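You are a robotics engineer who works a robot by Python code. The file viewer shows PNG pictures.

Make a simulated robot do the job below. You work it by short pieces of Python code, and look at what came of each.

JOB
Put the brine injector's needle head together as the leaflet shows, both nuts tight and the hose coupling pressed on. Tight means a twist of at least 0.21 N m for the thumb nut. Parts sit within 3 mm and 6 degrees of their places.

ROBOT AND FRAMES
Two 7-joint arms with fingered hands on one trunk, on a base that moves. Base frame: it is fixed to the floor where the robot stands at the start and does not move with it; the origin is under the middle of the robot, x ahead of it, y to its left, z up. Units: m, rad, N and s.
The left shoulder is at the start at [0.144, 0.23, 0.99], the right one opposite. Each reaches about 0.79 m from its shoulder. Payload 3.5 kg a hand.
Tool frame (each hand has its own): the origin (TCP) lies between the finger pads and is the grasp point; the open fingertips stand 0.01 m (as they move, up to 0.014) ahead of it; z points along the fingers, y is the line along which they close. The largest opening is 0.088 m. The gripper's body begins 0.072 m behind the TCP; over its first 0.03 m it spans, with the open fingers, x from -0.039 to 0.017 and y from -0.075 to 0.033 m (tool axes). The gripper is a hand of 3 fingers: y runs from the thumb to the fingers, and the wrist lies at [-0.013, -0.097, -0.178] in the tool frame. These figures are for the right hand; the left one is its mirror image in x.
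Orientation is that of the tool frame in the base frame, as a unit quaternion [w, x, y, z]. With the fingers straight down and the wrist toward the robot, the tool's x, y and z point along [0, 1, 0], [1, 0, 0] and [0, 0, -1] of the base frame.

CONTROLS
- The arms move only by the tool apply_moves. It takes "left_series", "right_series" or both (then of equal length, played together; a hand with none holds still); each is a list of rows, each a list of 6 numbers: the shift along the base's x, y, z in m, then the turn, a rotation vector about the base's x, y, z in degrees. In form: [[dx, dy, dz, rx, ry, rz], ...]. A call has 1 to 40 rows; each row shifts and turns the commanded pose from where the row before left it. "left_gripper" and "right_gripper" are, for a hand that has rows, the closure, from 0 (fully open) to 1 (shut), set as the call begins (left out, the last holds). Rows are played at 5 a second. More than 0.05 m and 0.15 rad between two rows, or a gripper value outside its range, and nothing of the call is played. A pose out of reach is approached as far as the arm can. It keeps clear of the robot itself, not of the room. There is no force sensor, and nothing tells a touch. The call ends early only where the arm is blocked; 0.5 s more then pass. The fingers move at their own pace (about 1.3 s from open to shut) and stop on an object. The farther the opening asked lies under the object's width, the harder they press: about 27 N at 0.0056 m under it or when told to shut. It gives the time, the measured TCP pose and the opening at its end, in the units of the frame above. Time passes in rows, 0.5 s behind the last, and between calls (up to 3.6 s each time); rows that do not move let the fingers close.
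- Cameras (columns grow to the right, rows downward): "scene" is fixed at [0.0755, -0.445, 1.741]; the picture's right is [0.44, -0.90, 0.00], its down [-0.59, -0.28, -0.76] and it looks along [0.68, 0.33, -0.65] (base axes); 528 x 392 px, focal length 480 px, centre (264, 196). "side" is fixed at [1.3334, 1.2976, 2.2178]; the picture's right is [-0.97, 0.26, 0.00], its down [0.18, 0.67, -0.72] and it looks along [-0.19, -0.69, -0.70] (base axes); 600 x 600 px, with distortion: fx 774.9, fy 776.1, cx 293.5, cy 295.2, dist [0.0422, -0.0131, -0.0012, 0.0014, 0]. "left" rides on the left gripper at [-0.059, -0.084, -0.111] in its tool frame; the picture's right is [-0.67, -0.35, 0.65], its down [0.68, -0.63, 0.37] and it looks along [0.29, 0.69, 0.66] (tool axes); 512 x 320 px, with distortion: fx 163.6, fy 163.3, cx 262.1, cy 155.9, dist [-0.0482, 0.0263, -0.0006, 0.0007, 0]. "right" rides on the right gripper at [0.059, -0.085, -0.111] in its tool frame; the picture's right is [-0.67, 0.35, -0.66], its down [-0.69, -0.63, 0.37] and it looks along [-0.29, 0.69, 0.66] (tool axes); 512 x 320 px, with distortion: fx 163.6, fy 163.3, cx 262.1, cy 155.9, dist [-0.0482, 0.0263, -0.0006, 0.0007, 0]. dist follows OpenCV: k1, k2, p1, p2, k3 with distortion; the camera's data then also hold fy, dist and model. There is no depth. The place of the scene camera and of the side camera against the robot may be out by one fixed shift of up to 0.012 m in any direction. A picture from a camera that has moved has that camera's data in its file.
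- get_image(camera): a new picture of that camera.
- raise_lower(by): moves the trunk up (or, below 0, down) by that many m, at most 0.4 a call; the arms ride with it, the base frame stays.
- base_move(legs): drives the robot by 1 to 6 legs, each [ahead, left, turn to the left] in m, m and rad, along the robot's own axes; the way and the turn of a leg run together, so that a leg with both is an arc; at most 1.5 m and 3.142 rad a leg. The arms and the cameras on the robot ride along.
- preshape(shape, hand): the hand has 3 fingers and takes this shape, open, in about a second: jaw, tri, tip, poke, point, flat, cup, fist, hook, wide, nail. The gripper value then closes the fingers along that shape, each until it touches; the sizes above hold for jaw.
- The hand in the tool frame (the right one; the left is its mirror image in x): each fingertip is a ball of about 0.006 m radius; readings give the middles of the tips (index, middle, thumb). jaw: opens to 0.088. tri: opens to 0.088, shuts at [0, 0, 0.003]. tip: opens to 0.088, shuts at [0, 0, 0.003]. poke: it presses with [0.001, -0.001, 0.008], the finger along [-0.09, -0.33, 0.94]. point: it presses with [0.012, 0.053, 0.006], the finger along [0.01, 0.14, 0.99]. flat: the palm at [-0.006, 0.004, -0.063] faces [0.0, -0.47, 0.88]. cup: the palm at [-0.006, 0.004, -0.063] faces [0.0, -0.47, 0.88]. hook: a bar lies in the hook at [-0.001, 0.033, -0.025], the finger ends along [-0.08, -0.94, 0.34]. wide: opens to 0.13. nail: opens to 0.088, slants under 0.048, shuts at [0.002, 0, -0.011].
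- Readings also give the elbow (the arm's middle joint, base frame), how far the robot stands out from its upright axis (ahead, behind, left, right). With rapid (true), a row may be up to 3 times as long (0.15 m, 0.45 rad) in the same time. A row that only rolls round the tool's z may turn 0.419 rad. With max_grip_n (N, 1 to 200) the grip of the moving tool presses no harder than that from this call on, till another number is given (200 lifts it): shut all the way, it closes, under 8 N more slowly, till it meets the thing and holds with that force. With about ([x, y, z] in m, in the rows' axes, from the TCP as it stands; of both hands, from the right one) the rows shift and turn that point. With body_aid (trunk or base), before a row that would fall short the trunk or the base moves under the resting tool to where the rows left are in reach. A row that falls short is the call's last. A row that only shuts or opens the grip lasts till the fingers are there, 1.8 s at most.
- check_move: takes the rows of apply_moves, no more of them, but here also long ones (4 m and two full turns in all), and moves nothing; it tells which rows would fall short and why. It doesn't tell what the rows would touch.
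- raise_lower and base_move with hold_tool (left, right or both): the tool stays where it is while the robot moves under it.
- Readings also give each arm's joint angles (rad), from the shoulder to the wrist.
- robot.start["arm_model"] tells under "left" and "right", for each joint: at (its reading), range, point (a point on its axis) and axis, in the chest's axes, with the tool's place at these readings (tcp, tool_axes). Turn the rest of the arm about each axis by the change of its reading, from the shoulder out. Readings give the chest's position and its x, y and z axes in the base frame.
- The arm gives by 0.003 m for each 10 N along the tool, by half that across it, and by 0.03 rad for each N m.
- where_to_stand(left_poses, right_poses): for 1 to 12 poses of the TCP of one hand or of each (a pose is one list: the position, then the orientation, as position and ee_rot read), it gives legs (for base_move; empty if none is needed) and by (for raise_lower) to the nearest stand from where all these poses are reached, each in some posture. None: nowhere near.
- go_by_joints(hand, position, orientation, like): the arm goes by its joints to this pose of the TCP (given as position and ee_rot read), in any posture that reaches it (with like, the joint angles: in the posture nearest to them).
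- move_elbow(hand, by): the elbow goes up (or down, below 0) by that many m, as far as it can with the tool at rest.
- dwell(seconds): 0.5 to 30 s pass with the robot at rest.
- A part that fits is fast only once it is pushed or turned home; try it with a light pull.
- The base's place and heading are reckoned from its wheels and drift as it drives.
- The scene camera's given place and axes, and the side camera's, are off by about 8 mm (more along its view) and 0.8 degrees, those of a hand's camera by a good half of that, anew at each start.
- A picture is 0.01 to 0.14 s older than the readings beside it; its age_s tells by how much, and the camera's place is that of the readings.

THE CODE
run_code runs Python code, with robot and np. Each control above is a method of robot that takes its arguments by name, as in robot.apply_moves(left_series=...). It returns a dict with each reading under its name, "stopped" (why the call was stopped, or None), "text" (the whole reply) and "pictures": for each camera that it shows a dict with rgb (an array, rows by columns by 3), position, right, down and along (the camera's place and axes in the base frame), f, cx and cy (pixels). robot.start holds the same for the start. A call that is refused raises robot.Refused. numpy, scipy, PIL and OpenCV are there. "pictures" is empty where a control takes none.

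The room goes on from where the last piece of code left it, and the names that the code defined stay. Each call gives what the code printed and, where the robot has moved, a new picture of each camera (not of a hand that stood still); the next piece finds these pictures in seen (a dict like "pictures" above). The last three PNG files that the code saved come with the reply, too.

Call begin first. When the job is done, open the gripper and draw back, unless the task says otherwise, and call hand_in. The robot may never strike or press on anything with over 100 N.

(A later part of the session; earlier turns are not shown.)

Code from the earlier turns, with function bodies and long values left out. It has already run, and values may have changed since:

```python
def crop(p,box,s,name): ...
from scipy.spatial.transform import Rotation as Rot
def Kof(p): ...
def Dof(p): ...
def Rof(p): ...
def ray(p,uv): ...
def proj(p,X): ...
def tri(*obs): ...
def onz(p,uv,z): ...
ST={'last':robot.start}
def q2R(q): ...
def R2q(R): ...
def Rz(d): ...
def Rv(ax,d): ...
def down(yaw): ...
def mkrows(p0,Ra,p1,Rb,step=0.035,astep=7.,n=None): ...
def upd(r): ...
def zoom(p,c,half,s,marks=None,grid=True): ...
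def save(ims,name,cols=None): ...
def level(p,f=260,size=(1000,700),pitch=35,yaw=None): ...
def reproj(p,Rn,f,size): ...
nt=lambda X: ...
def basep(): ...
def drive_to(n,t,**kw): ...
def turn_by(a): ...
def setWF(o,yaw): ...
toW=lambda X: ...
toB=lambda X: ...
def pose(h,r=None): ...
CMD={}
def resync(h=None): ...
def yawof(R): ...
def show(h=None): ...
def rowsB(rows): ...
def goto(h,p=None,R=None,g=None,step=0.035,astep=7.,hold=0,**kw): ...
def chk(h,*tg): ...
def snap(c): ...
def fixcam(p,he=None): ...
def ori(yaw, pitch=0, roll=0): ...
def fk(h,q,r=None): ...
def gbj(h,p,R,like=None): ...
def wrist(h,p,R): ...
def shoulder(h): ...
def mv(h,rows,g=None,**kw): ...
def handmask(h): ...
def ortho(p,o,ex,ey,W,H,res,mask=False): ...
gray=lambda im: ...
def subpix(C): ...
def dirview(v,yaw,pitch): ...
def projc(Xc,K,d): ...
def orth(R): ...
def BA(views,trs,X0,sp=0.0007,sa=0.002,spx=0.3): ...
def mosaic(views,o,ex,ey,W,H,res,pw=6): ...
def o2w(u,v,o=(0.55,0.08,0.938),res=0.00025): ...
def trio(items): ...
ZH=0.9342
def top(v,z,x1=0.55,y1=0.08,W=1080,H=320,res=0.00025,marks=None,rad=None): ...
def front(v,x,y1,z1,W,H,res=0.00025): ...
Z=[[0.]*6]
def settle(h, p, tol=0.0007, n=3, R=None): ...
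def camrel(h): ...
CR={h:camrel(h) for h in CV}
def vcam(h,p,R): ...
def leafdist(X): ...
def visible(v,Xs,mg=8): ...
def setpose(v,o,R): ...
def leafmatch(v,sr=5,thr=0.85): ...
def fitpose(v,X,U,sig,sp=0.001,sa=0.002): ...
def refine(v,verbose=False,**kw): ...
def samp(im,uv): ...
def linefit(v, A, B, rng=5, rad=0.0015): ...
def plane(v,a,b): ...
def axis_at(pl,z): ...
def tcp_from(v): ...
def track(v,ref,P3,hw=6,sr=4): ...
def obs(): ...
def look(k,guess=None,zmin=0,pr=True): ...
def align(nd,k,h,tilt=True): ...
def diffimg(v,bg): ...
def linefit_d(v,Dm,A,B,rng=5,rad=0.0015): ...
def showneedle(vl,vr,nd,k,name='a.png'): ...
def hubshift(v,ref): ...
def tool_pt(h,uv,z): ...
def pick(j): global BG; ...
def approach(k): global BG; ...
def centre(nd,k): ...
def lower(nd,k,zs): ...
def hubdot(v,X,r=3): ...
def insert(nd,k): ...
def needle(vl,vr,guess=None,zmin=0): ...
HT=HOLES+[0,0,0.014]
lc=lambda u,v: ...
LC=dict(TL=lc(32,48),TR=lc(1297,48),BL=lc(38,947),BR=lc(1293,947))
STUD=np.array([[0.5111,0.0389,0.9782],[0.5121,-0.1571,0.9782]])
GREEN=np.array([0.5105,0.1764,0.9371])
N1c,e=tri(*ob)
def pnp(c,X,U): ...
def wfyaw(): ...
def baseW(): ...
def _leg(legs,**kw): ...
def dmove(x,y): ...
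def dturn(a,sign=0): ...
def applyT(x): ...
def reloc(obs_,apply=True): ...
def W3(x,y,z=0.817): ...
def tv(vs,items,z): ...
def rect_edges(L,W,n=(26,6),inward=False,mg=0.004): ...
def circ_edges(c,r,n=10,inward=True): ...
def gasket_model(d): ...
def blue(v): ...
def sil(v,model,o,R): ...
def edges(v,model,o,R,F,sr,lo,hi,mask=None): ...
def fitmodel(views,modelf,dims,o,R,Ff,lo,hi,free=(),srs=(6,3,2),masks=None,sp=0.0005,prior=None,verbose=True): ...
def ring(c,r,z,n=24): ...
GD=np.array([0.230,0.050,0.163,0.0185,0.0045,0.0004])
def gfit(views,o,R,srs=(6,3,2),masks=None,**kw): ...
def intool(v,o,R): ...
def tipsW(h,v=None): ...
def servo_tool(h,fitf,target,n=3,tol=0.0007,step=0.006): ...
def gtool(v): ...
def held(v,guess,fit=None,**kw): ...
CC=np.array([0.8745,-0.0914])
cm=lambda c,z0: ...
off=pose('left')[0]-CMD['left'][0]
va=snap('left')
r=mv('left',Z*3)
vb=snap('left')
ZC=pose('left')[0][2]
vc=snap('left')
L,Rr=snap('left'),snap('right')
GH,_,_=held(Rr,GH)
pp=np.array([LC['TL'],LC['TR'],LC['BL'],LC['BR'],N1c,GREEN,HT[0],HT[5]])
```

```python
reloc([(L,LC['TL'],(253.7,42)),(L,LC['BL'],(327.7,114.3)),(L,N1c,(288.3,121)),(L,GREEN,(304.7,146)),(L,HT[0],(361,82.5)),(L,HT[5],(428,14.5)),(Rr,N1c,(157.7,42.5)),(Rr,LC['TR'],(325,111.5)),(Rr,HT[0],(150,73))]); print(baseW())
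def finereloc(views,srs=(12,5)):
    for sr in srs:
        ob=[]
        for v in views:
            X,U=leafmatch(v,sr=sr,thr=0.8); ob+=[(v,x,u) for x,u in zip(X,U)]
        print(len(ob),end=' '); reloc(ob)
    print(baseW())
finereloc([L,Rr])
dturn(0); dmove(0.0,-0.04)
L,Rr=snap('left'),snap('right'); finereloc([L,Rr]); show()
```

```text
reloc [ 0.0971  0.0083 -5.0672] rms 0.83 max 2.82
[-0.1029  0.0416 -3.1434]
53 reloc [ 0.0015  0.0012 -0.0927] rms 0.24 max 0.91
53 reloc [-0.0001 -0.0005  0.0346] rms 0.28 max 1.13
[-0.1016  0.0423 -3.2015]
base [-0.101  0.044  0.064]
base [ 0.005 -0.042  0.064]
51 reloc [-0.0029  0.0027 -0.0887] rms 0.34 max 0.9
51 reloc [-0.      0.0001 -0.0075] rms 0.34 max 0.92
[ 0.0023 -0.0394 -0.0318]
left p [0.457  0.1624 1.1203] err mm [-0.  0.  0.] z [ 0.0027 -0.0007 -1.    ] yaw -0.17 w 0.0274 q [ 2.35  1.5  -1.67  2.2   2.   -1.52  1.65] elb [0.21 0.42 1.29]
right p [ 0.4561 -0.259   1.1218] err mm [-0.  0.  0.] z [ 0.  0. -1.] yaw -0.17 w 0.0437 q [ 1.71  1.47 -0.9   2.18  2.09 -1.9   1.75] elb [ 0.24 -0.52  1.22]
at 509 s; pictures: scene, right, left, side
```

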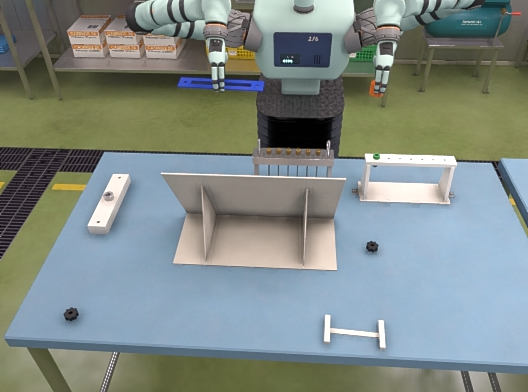

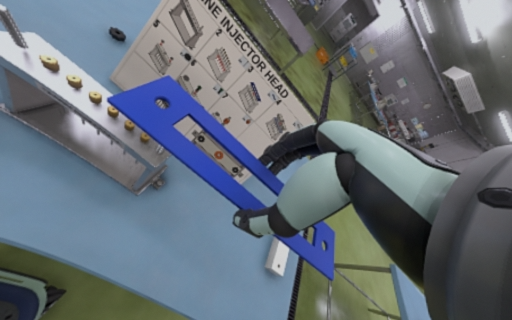

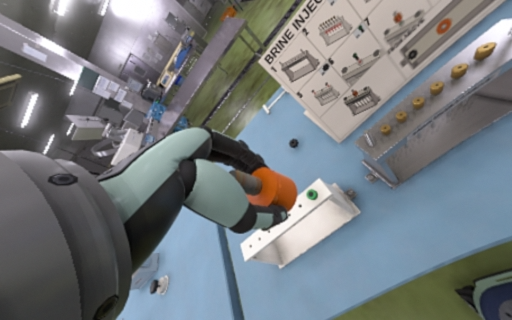

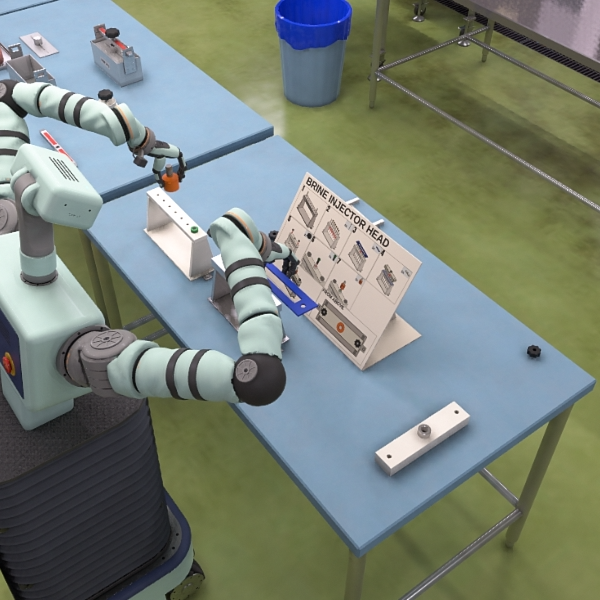

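```python
CP=np.array([0.47,0.49]); print(chk('left',([0.47,0.49,1.05],down(0)),([0.47,0.49,0.82],down(0)))[:150])
goto('left',[0.47,0.49,1.05],down(0),step=0.025); goto('left',[0.47,0.49,0.85],step=0.02,hold=2); show('left'); va=snap('left')
off=pose('left')[0]-CMD['left'][0]
goto('left',[0.47,0.49,ZC+0.003-off[2]],step=0.008,hold=1); show('left')
goto('left',CMD['left'][0]+[0,0,ZC-0.0005-pose('left')[0][2]],step=0.002,hold=1); show('left'); vb=snap('left')
save([zoom(v,(265,185),45,5.5) for v in (va,vb)],'a.png')
```

```text
every row is in reach
left fingertips at the last pose, as now bent (base frame): [[1.526, -0.552, 0.816], [1.533, -0.563, 0.816], [1.566, -0.536, 0.8
left p [0.47   0.4887 0.8504] err mm [-0.  -1.3  0.4] z [-0.0003  0.0045 -1.    ] yaw 0.09 w 0.0265 q [ 1.56  1.83 -2.    1.71  1.76 -0.33  0.26] elb [0.14 0.48 1.19]
left p [0.469  0.4896 0.8226] err mm [-1.  -0.4 -0.2] z [-0.0003  0.0045 -1.    ] yaw 0.09 w 0.0265 q [ 1.53  1.76 -2.06  1.67  1.72 -0.22  0.27] elb [0.15 0.48 1.19]
left p [0.47   0.4905 0.8192] err mm [-0.   0.5 -0.7] z [ 0.0014  0.0055 -1.    ] yaw 0.09 w 0.0266 q [ 1.52  1.76 -2.06  1.66  1.72 -0.2   0.26] elb [0.16 0.48 1.19]
at 517 s; pictures: scene, left, side, a.png
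```

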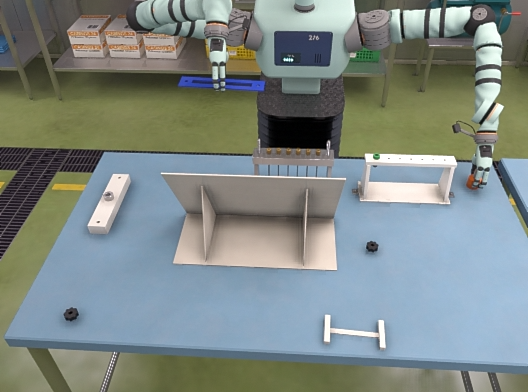

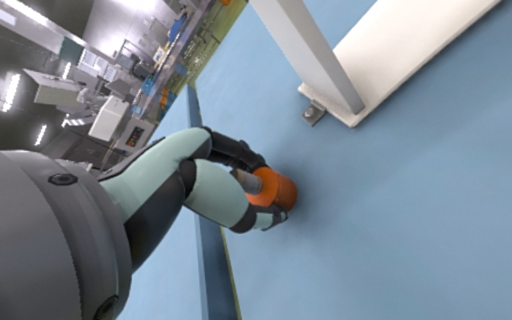

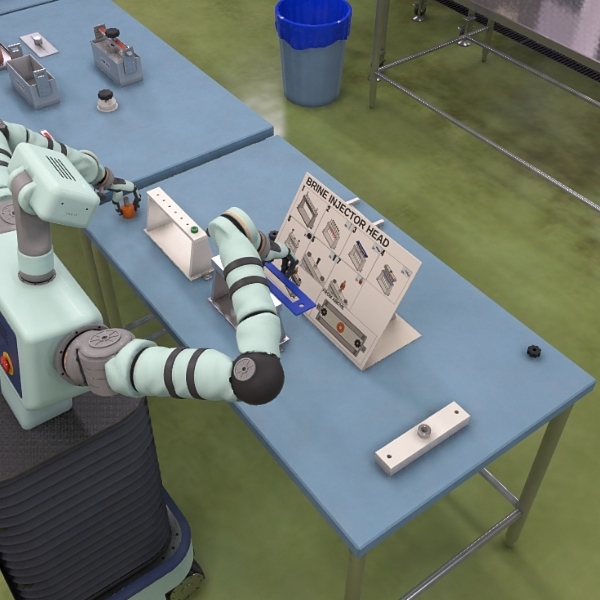

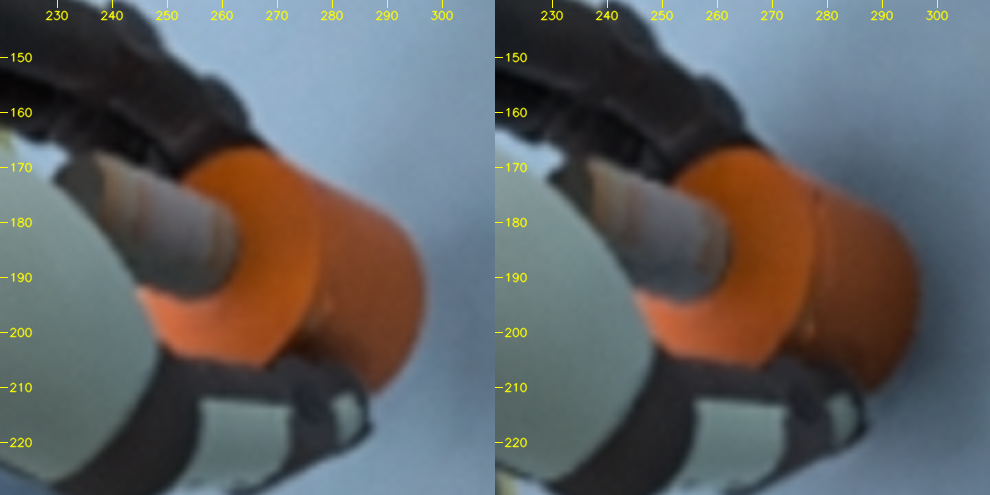

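```python
mv('left',[[0,0,-0.001,0,0,0]]); mv('left',Z,0.3); va=snap('left'); goto('left',[0.47,0.49,0.90],step=0.015,hold=1); vb=snap('left')
goto('left',[0.47,0.45,1.07],g=0.0); goto('left',[0.52,0.22,1.09])
RoL=ori(-85,0,-15); pOL=np.array([0.57,0.19,1.06])-RoL@CR['left'][0]; print(pOL,chk('left',(pOL+[0,0,0.09],RoL),(pOL,RoL))[:100])
goto('left',pOL+[0,0,0.09],RoL); goto('left',pOL,hold=2); show('left')
HC=STUD.mean(0); HYAW=np.degrees(np.arctan2(*(STUD[0]-STUD[1])[[1,0]])); print(HC,HYAW)
goto('right',[HC[0],HC[1],1.05],down(HYAW-90),step=0.02); goto('right',[HC[0],HC[1],1.0],step=0.012,hold=2); show('right')
vr=refine(snap('right'),True); vl=refine(snap('left'),True)
GH,o1,R1=held(vr,GH)
o2,R2,_,E,dv=gfit([vr,vl],o1,R1,sp=0.0003); print(o1,dv*1000)
save([zoom(vr,(220,170),(130,120),3,np.r_[E[0][1],proj(vr,STUD)]),zoom(vl,proj(vl,HC),(130,120),3,np.r_[E[1][1],proj(vl,STUD)])],'a.png'); save([zoom(v,(285,195),45,5) for v in (va,vb)],'b.png')
```

```text
[0.6391 0.0865 0.9723] every row is in reach
left fingertips at the last pose, as now bent (base frame): [[1.177, -0.237, 0
left p [0.6402 0.0863 0.974 ] err mm [ 1.1 -0.2  1.7] z [-0.0024 -0.2632 -0.9647] yaw -84.93 w 0.0871 q [ 1.44  0.73 -0.83  0.87  2.54 -1.6  -0.67] elb [0.37 0.3  1.09]
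[ 0.5116 -0.0591  0.9782] 90.29232286922856
right p [ 0.5126 -0.0598  1.0007] err mm [ 1.  -0.7  0.7] z [ 0.0003 -0.0045 -1.    ] yaw 0.18 w 0.0438 q [ 1.75  0.74 -1.22  1.91  1.68 -1.92  2.14] elb [ 0.37 -0.36  1.16]
right 15 d [-1.3742  0.8965  0.7337  0.4567 -0.1979 -1.9752] res 0.08
left 13 d [ 0.2441  0.1122 -0.3054 -0.9404 -0.1814 -0.0804] res 0.07
held [-0.6 -0.8  0.7] rot deg [ 0.29 -2.64 -0.69] n 82 w 0.0438
n [82, 100] res 0.47 o [ 0.5126 -0.0592  0.9994] ypr [-88.98  -2.98  -0.78] dims 
[ 0.5124 -0.0596  0.9995] [[ 0.1369  0.2963 -0.0391]
 [-0.1368 -0.2963  0.0391]]
at 535 s; pictures: scene, right, left, side, a.png, b.png
```

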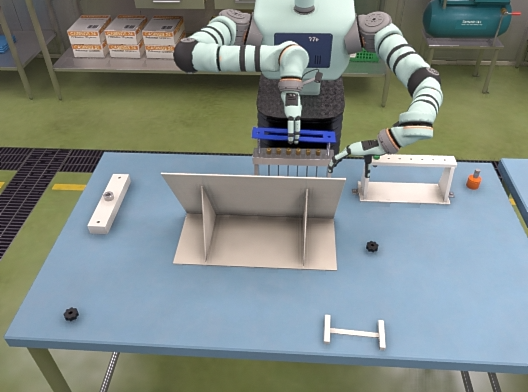

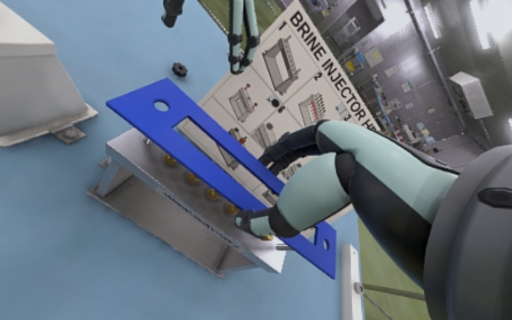

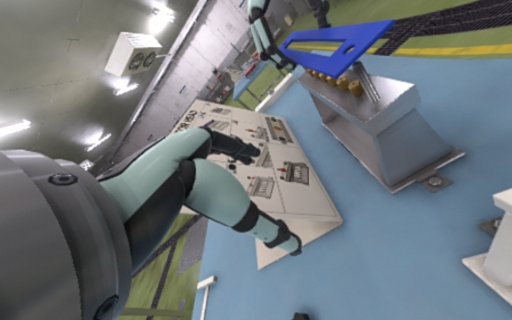

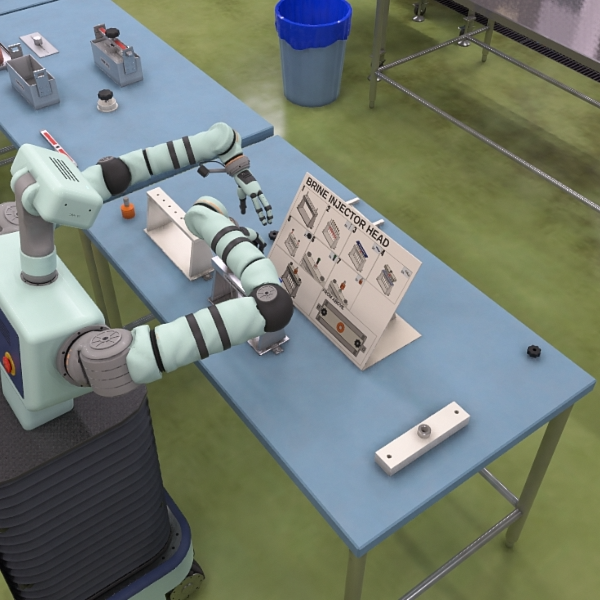

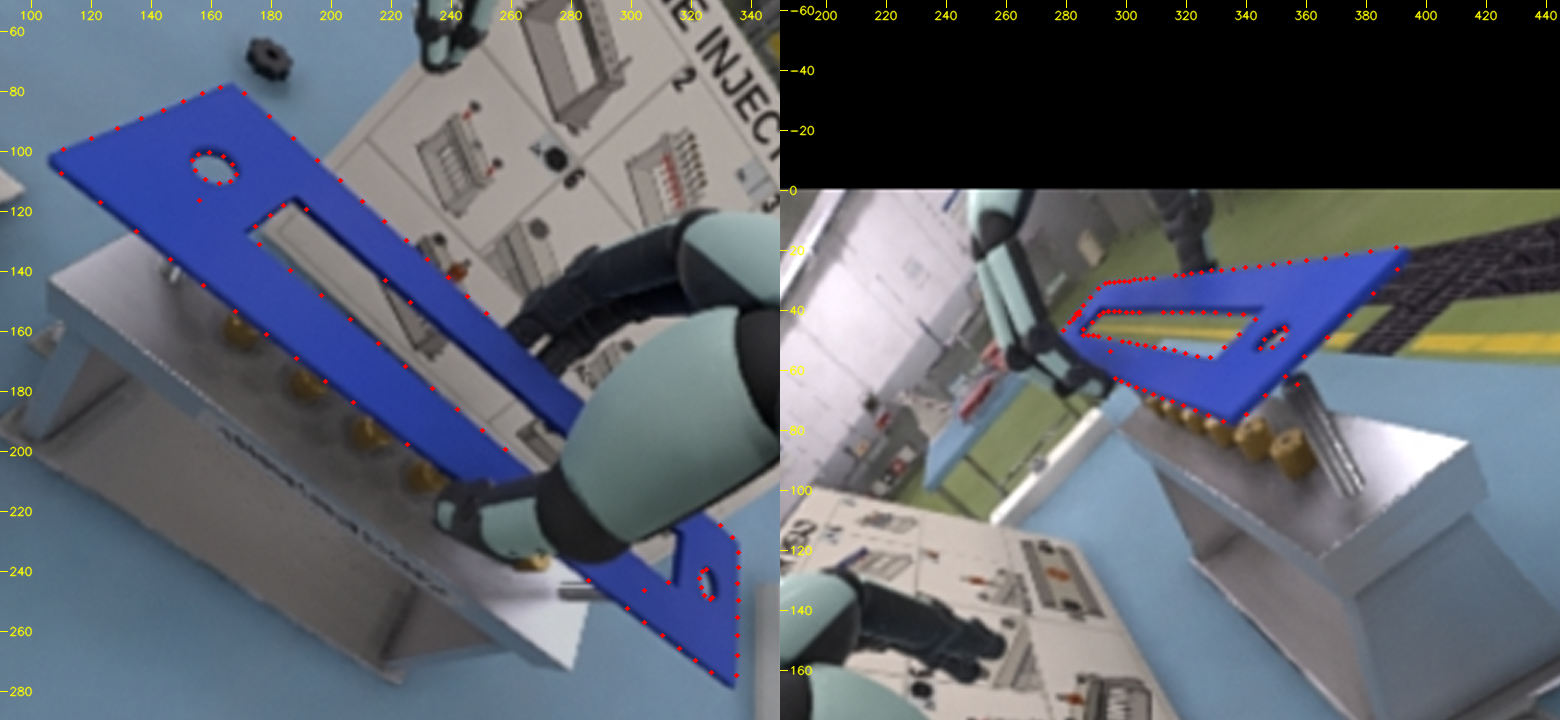

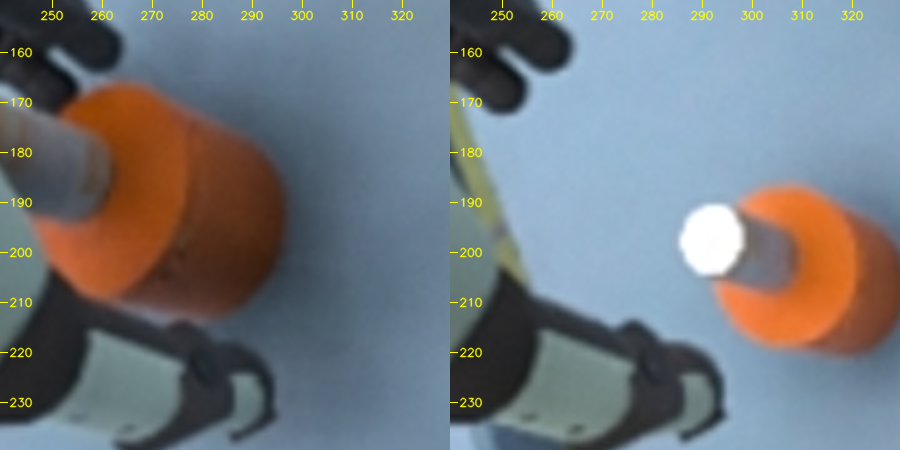

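```python
o2,R2,GD2,E,dv=fitmodel([vr,vl],gasket_model,GD,o2,R2,blue,60,70,free=(0,1,2,3,4,5),sp=0.0003)
GD=np.array([0.230,0.050,GD2[2],GD2[3],GD2[4],GD2[5]])
def plate_look(fit,H,h='right',pr=True):
    o_=('left' if h=='right' else 'right'); vh=refine(snap(h)); vo=refine(snap(o_)); p,R=tcp_from(vh)
    o,Rr_,_,E,dv=fit([vh,vo],p+R@H[0],R@H[1],sp=0.0003,verbose=False); H=intool(vh,o,Rr_)
    ax=Rr_[:,0]*np.sign(Rr_[1,0]); hs=np.array([o+0.098*ax,o-0.098*ax]); miss=(hs-STUD)
    if pr: print('holes-studs mm',np.round(miss*1000,1).tolist(),'normal deg',np.round(np.degrees(Rr_[:2,2]),1),'n',[len(e[0]) for e in E],'held',np.round(H[0]*1000,1),'cam-cmd',np.round((p-CMD[h][0])*1000,1))
    return dict(o=o,R=Rr_,H=H,p=p,E=E,v=(vh,vo),miss=miss,ax=ax)
def plate_align(pl,z,h='right',gain=1.0,step=0.006):
    ax=pl['ax']; Rc=np.c_[ax,np.cross(pl['R'][:,2],ax),pl['R'][:,2]]; w=Rot.from_matrix(Rz(HYAW)@Rc.T).as_rotvec()*gain; Rw=Rot.from_rotvec(w).as_matrix()
    d=np.r_[HC[:2],z]-(pl['p']+Rw@(pl['o']-pl['p'])); d[:2]*=gain; goto(h,CMD[h][0]+d,Rw@CMD[h][1],step=step,astep=1.5,hold=2)
def plate_show(pl,name='a.png'):
    vh,vo=pl['v']; save([zoom(vh,proj(vh,STUD[0]),30,7,proj(vh,STUD)),zoom(vh,proj(vh,STUD[1]),30,7,proj(vh,STUD)),zoom(vo,proj(vo,HC)+[25,15],(70,52),4,np.r_[proj(vo,STUD)])],name)
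pl=plate_look(gfit,GH)
plate_align(pl,0.990); pl=plate_look(gfit,pl['H'])
for i in range(3):
    plate_align(pl,0.9845,gain=0.8); pl=plate_look(gfit,pl['H'])
    if np.abs(pl['miss'][:,:2]).max()<0.0007: break
plate_show(pl)
```

```text
n [73, 94] res 0.25 o [ 0.5128 -0.0595  0.9999] ypr [-88.89  -2.84  -1.  ] dims [229.19    48.9903 164.5667  18.5786   5.2308   3.2221]
holes-studs mm [[-0.2, -0.9, 16.4], [2.8, -0.6, 26.3]] normal deg [0.9 2.9] n [86, 82] held [-0.8 -0.3  0.6] cam-cmd [1.6 0.1 0.1]
holes-studs mm [[0.5, -0.0, 12.5], [-0.5, -0.0, 12.4]] normal deg [ 0.4 -0. ] n [72, 80] held [-0.8 -0.6  0.4] cam-cmd [1.9 0.  0.7]
holes-studs mm [[0.4, 1.1, 6.4], [0.3, 1.1, 6.1]] normal deg [-0.2 -0.1] n [65, 88] held [-0.8 -0.6  0.4] cam-cmd [2.3 1.2 0.6]
holes-studs mm [[-0.2, 0.5, 6.7], [-0.1, 0.5, 6.6]] normal deg [-0. -0.] n [84, 73] held [-0.7 -0.5  0.5] cam-cmd [2.  1.4 1. ]
at 538 s; pictures: scene, right, side, a.png
```

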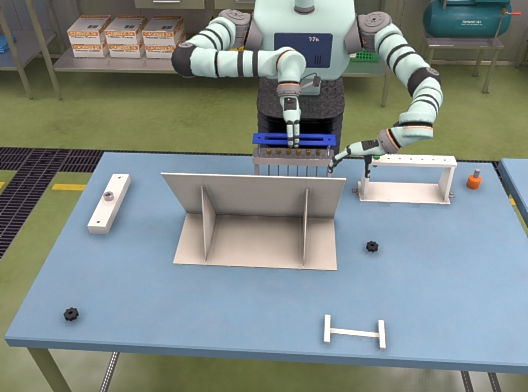

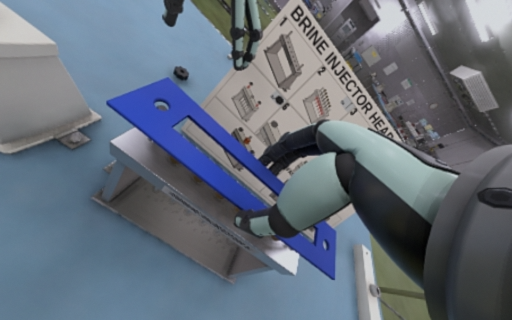

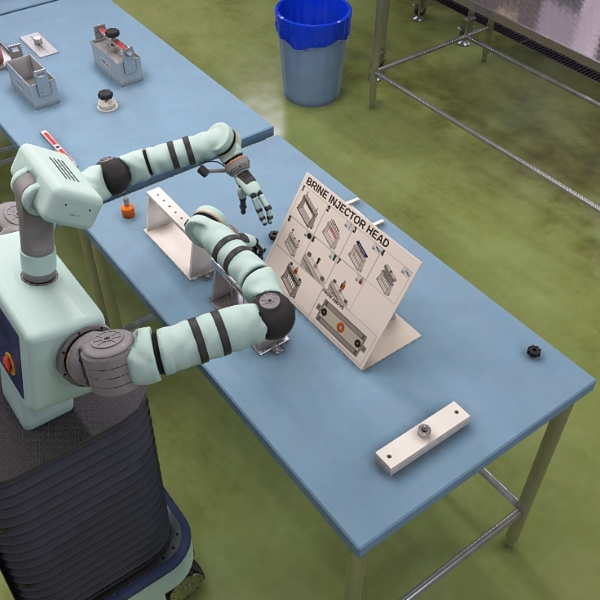

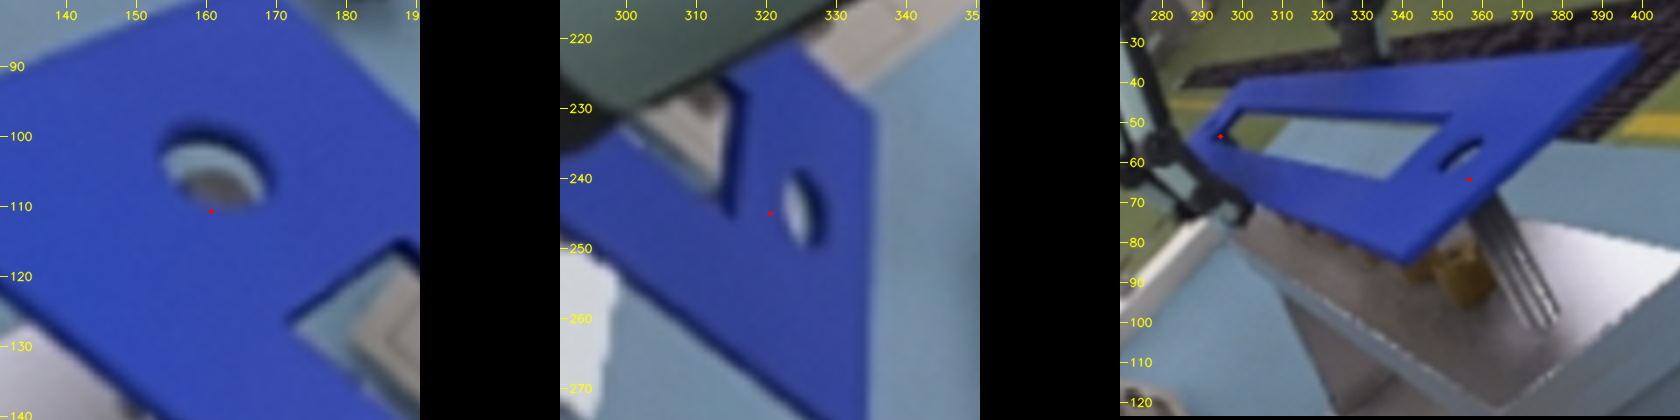

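```python
for z in (0.9805,0.977,0.972):
    plate_align(pl,z,gain=0.5,step=0.002); pl=plate_look(gfit,pl['H']); plate_show(pl,'a.png' if z>0.98 else 'b.png')
    if np.abs(pl['R'][:2,2]).max()>0.015 or abs(pl['o'][2]-z)>0.002: print('caught?'); break
```

```text
holes-studs mm [[1.7, 0.1, -1.8], [-1.4, 0.2, 4.9]] normal deg [0. 2.] n [82, 103] held [-0.1 -0.7  0.5] cam-cmd [2.4 0.6 0.2]
caught?
at 539 s; pictures: scene, right, side, a.png
```

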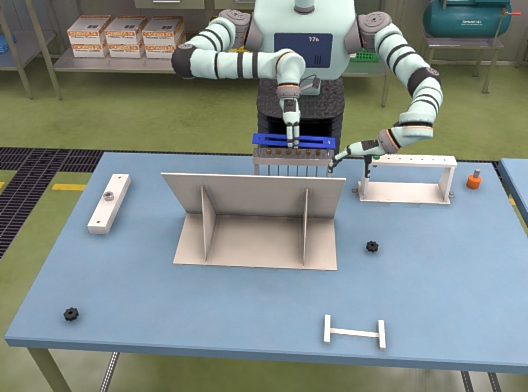

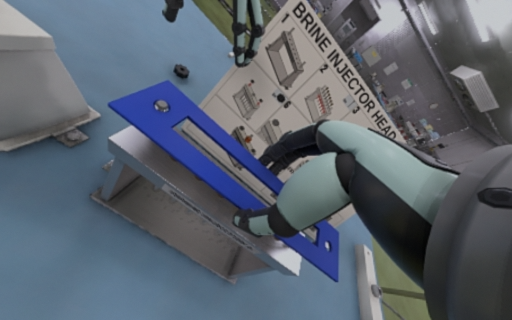

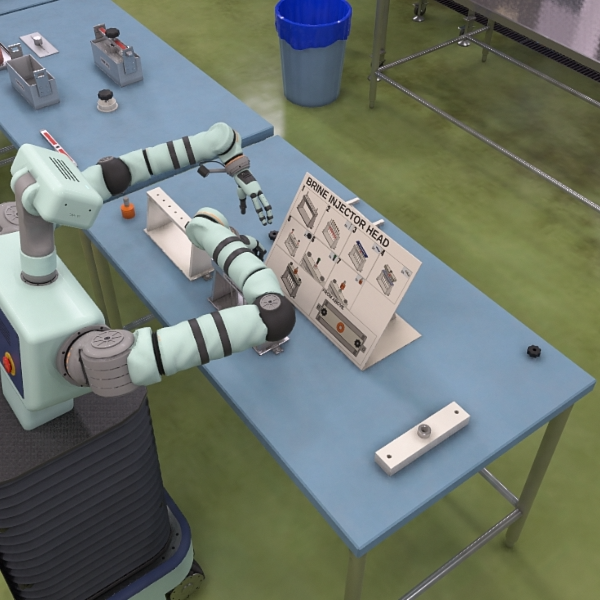

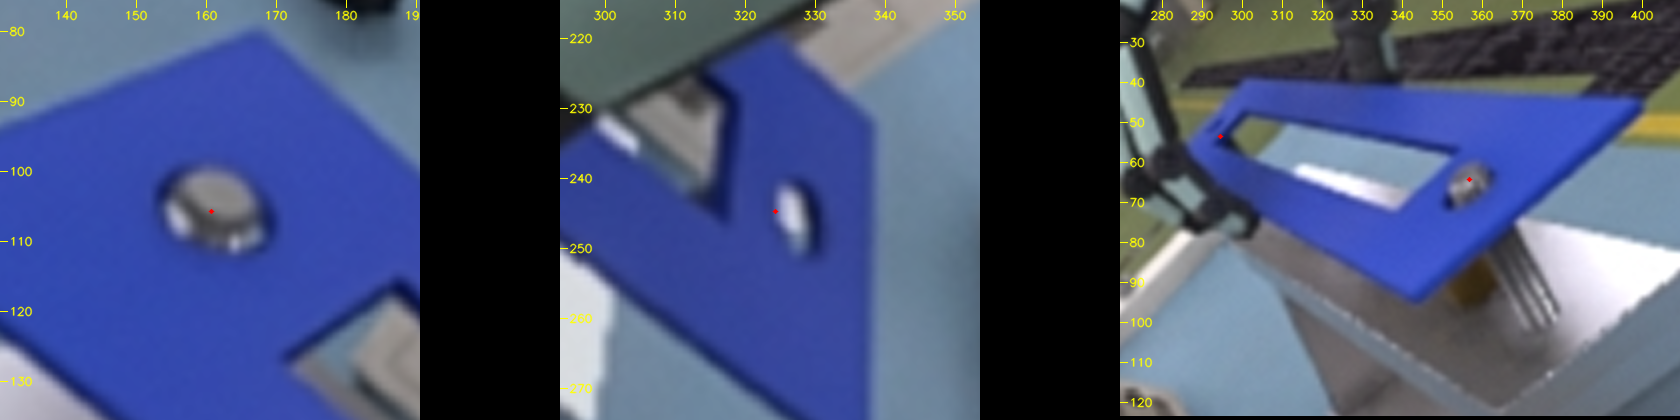

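```python
STUD[:,2]=0.9798
def plate_yaw(pl,dz=0,h='right',gain=1.0):
    a=HYAW-np.degrees(np.arctan2(pl['ax'][1],pl['ax'][0])); d=np.r_[(HC[:2]-pl['o'][:2])*gain,dz]; goto(h,CMD[h][0]+d,Rz(a*gain)@CMD[h][1],step=0.002,astep=0.5,hold=2)
plate_yaw(pl); pl=plate_look(gfit,pl['H'])
if np.abs(pl['miss'][:,:2]).max()>0.0008: plate_yaw(pl,gain=0.7); pl=plate_look(gfit,pl['H'])
plate_yaw(pl,-0.003,gain=0.5); pl=plate_look(gfit,pl['H']); plate_show(pl)
```

```text
holes-studs mm [[-0.2, -1.0, -0.9], [-0.5, -1.0, 0.8]] normal deg [0.2 0.5] n [88, 92] held [-0.4 -0.6  0.4] cam-cmd [ 2.  -0.1  0.1]
holes-studs mm [[-0.3, 0.2, -0.4], [0.0, 0.2, 1.4]] normal deg [-0.   0.5] n [71, 101] held [-0.6 -0.7  0.6] cam-cmd [2.  0.6 0.9]
holes-studs mm [[-0.4, -0.0, -1.8], [-1.0, 0.0, -5.8]] normal deg [-0.3 -1.2] n [47, 89] held [-0.8 -0.8  0.4] cam-cmd [ 1.5  0.7 -0.5]
at 541 s; pictures: scene, right, side, a.png
```

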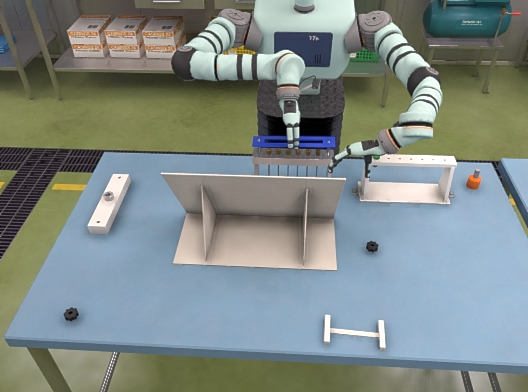

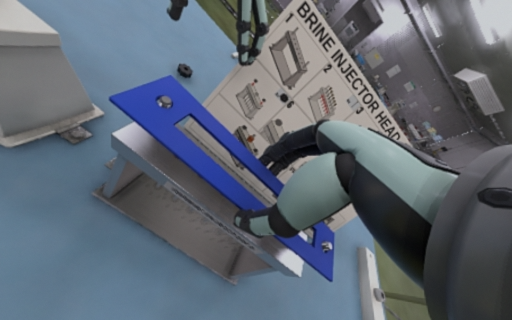

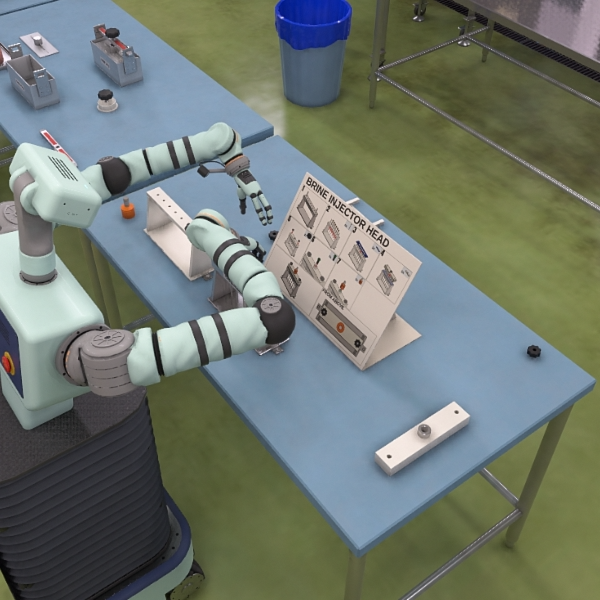

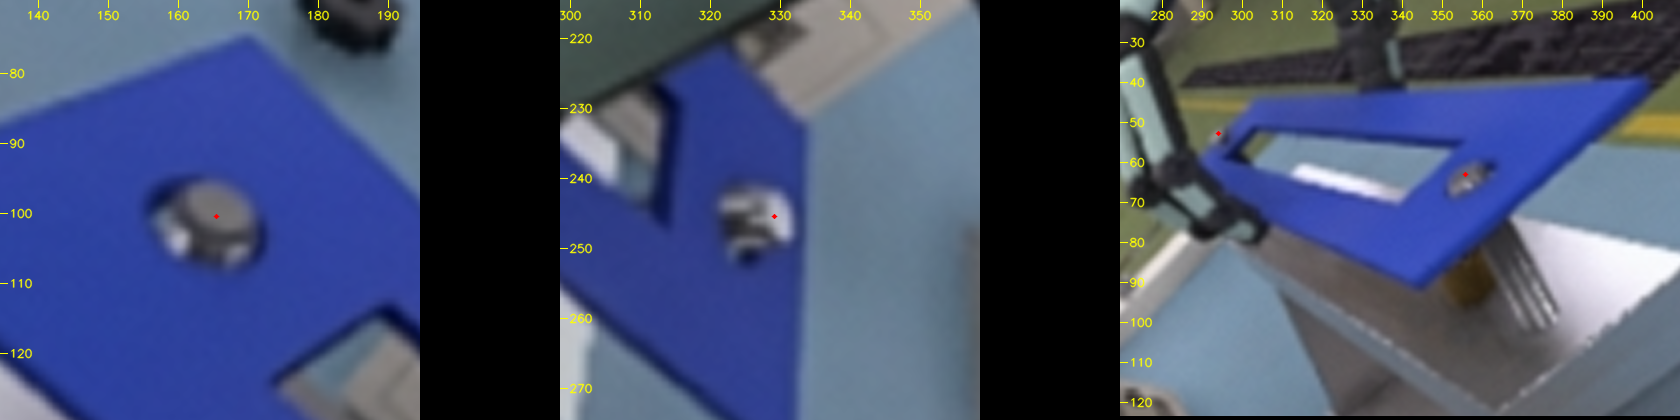

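```python
for z in (0.971,0.965,0.958,0.951,0.945,0.9405):
    if np.abs(pl['R'][:2,2]).max()>0.035: plate_align(pl,z,gain=0.5,step=0.002)
    else: plate_yaw(pl,z-pl['o'][2],gain=0.5)
    pl=plate_look(gfit,pl['H'])
    if np.abs(pl['R'][:2,2]).max()>0.07 or abs(pl['o'][2]-z)>0.003: print('caught?'); break
plate_show(pl); print(ST['last']['right_width'],ST['last']['right_fingertips'])
```

```text
holes-studs mm [[-0.3, -0.0, -5.5], [1.1, 0.1, -11.6]] normal deg [ 0.  -1.8] n [67, 93] held [-0.7 -0.6  0.4] cam-cmd [ 2.   0.6 -0.3]
holes-studs mm [[1.0, 0.1, -17.0], [0.9, 0.1, -11.5]] normal deg [0.4 1.6] n [58, 90] held [-0.7 -0.8  0.4] cam-cmd [3.  0.7 0.2]
holes-studs mm [[0.0, 0.4, -22.8], [-1.0, 0.5, -20.7]] normal deg [-0.4  0.6] n [46, 78] held [-0.2 -0.8  1.1] cam-cmd [2.  0.6 0.9]
holes-studs mm [[-0.4, -0.5, -23.7], [1.1, -0.0, -37.4]] normal deg [-0.1 -4. ] n [74, 68] held [-0.4 -0.7  0.9] cam-cmd [ 2.5  0.3 -1. ]
caught?
0.0444 [[0.0067, 0.028, 0.0044], [-0.0062, 0.029, 0.0027], [0.0011, -0.0304, 0.0033]]
at 546 s; pictures: scene, right, side, a.png
```

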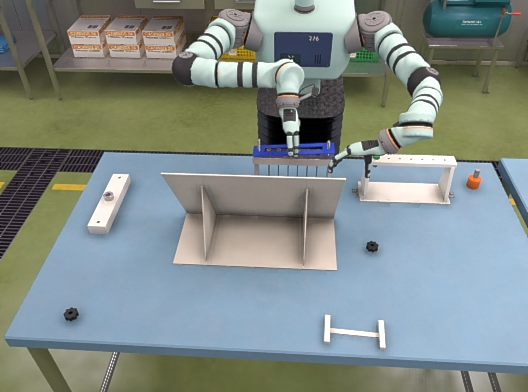

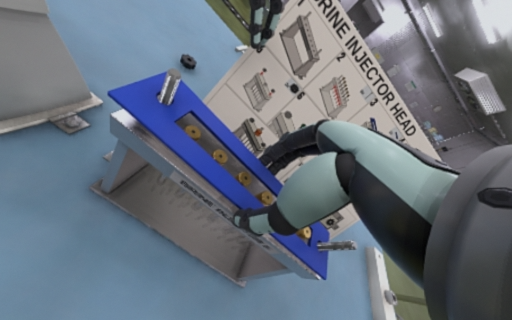

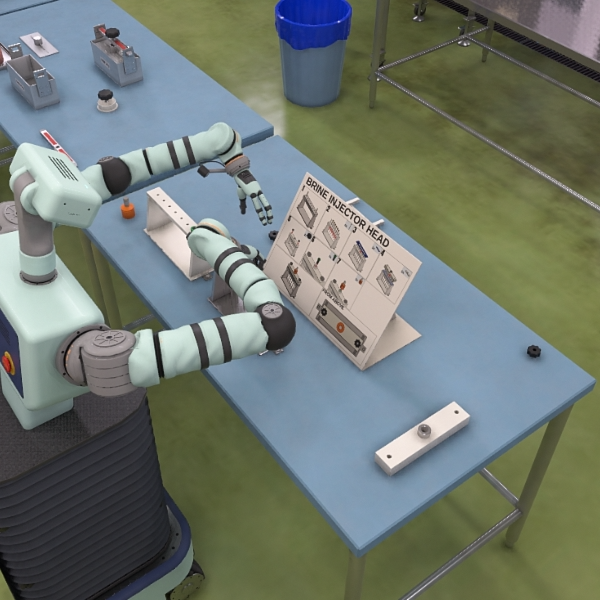

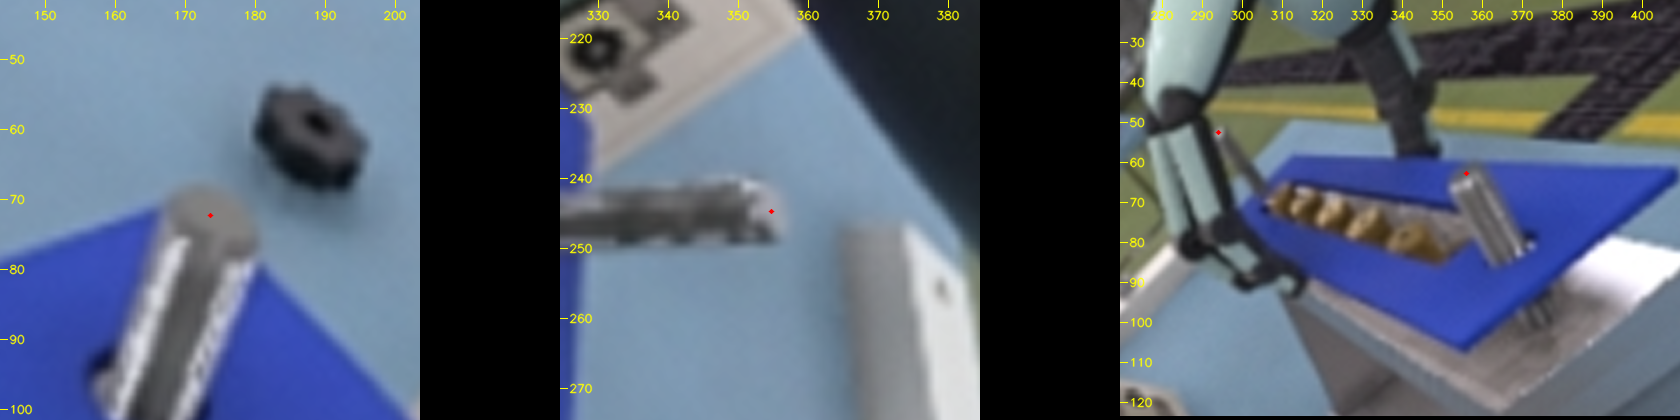

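```python
for z in (0.945,0.9415,0.9395):
    plate_yaw(pl,z-pl['o'][2],gain=0.7); pl=plate_look(gfit,pl['H'])
    if np.abs(pl['R'][:2,2]).max()>0.09 or abs(pl['o'][2]-z)>0.003: print('caught?'); break
vh,vo=pl['v']; save([zoom(vh,(220,180),(130,110),3),zoom(vo,(345,85),(70,55),6)],'a.png')
```

```text
holes-studs mm [[-0.2, -0.6, -30.7], [0.1, -0.5, -37.7]] normal deg [-0.2 -2. ] n [74, 70] held [-0.2 -0.6  1.1] cam-cmd [ 2.2 -0.4 -0.3]
holes-studs mm [[0.6, -0.5, -35.3], [0.5, -0.4, -41.5]] normal deg [-0.1 -1.8] n [40, 60] held [-0.4 -0.8  1.4] cam-cmd [ 3.  -0.6 -0.1]
holes-studs mm [[0.1, -0.2, -38.2], [0.0, -0.2, -41.4]] normal deg [ 0.3 -0.9] n [57, 53] held [-0.4 -0.6  1.2] cam-cmd [ 2.7 -0.5  0.2]
at 549 s; pictures: scene, right, side, a.png
```

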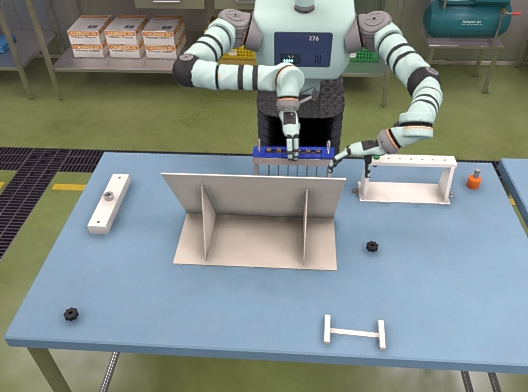

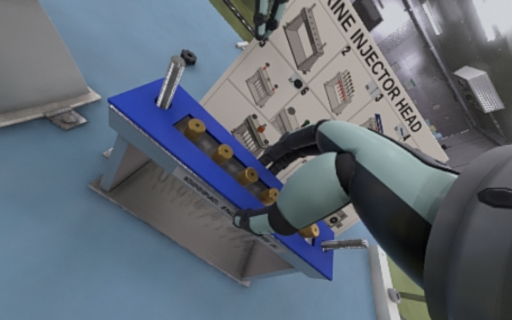

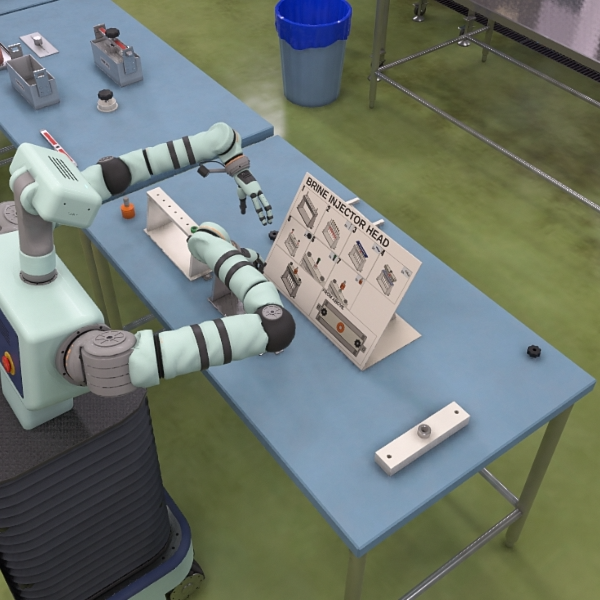

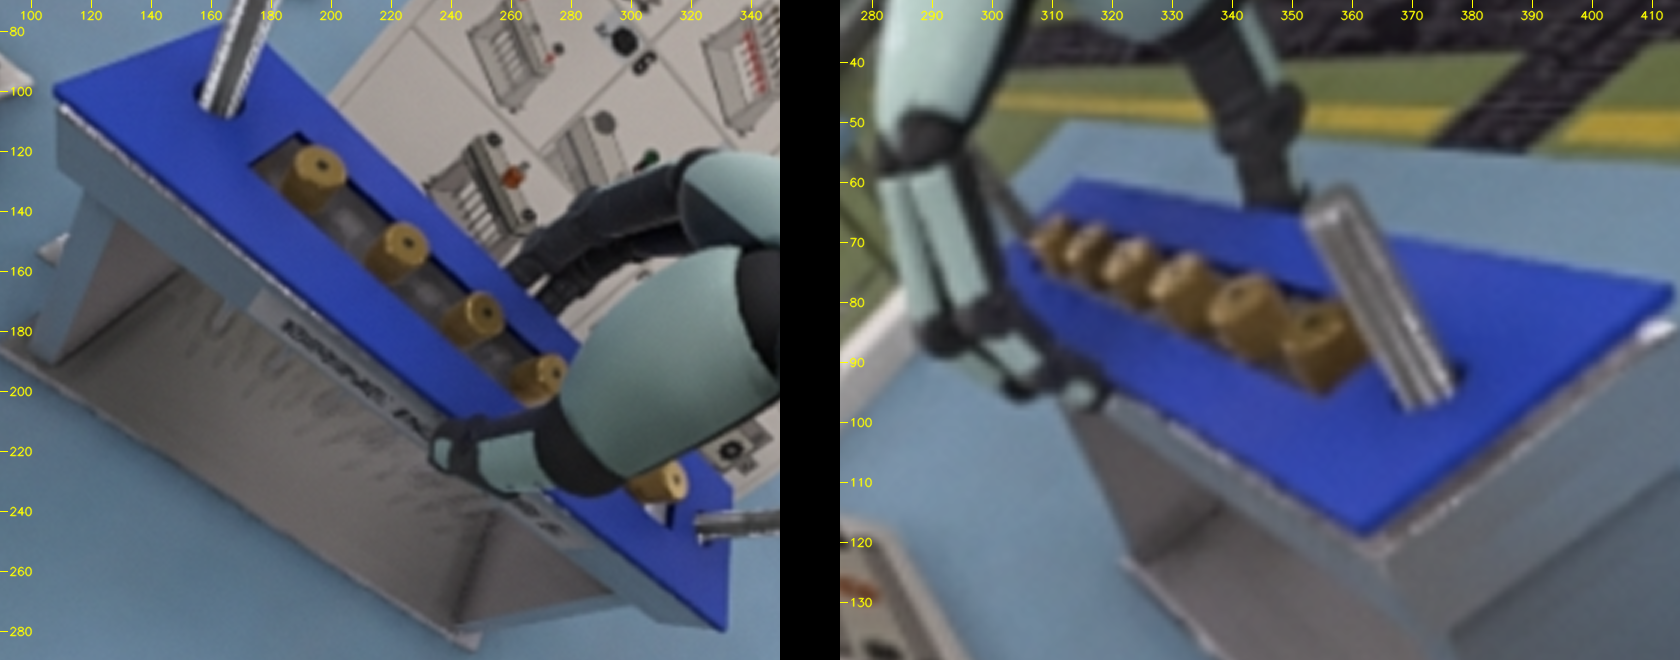

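```python
mv('right',[[0,0,-0.0015,0,0,0]]+Z); mv('right',Z,0.2); goto('right',CMD['right'][0]+[0,0,0.075],g=0.2,step=0.015,hold=2)
vr=refine(snap('right')); vl=refine(snap('left'))
o,R_,_,E,dv=gfit([vr,vl],np.r_[HC[:2],ZH+0.003],Rz(HYAW),sp=0.0003); print(o-HC+[0,0,HC[2]-ZH])
save([zoom(vr,(220,180),(110,90),3.5),zoom(vl,(345,85),(70,55),6)],'a.png')
```

```text
n [99, 100] res 0.35 o [ 0.5111 -0.0591  0.938 ] ypr [90.17  0.03 -0.51] dims 
[-0.0005  0.      0.0038]
at 553 s; pictures: scene, right, side, a.png
```

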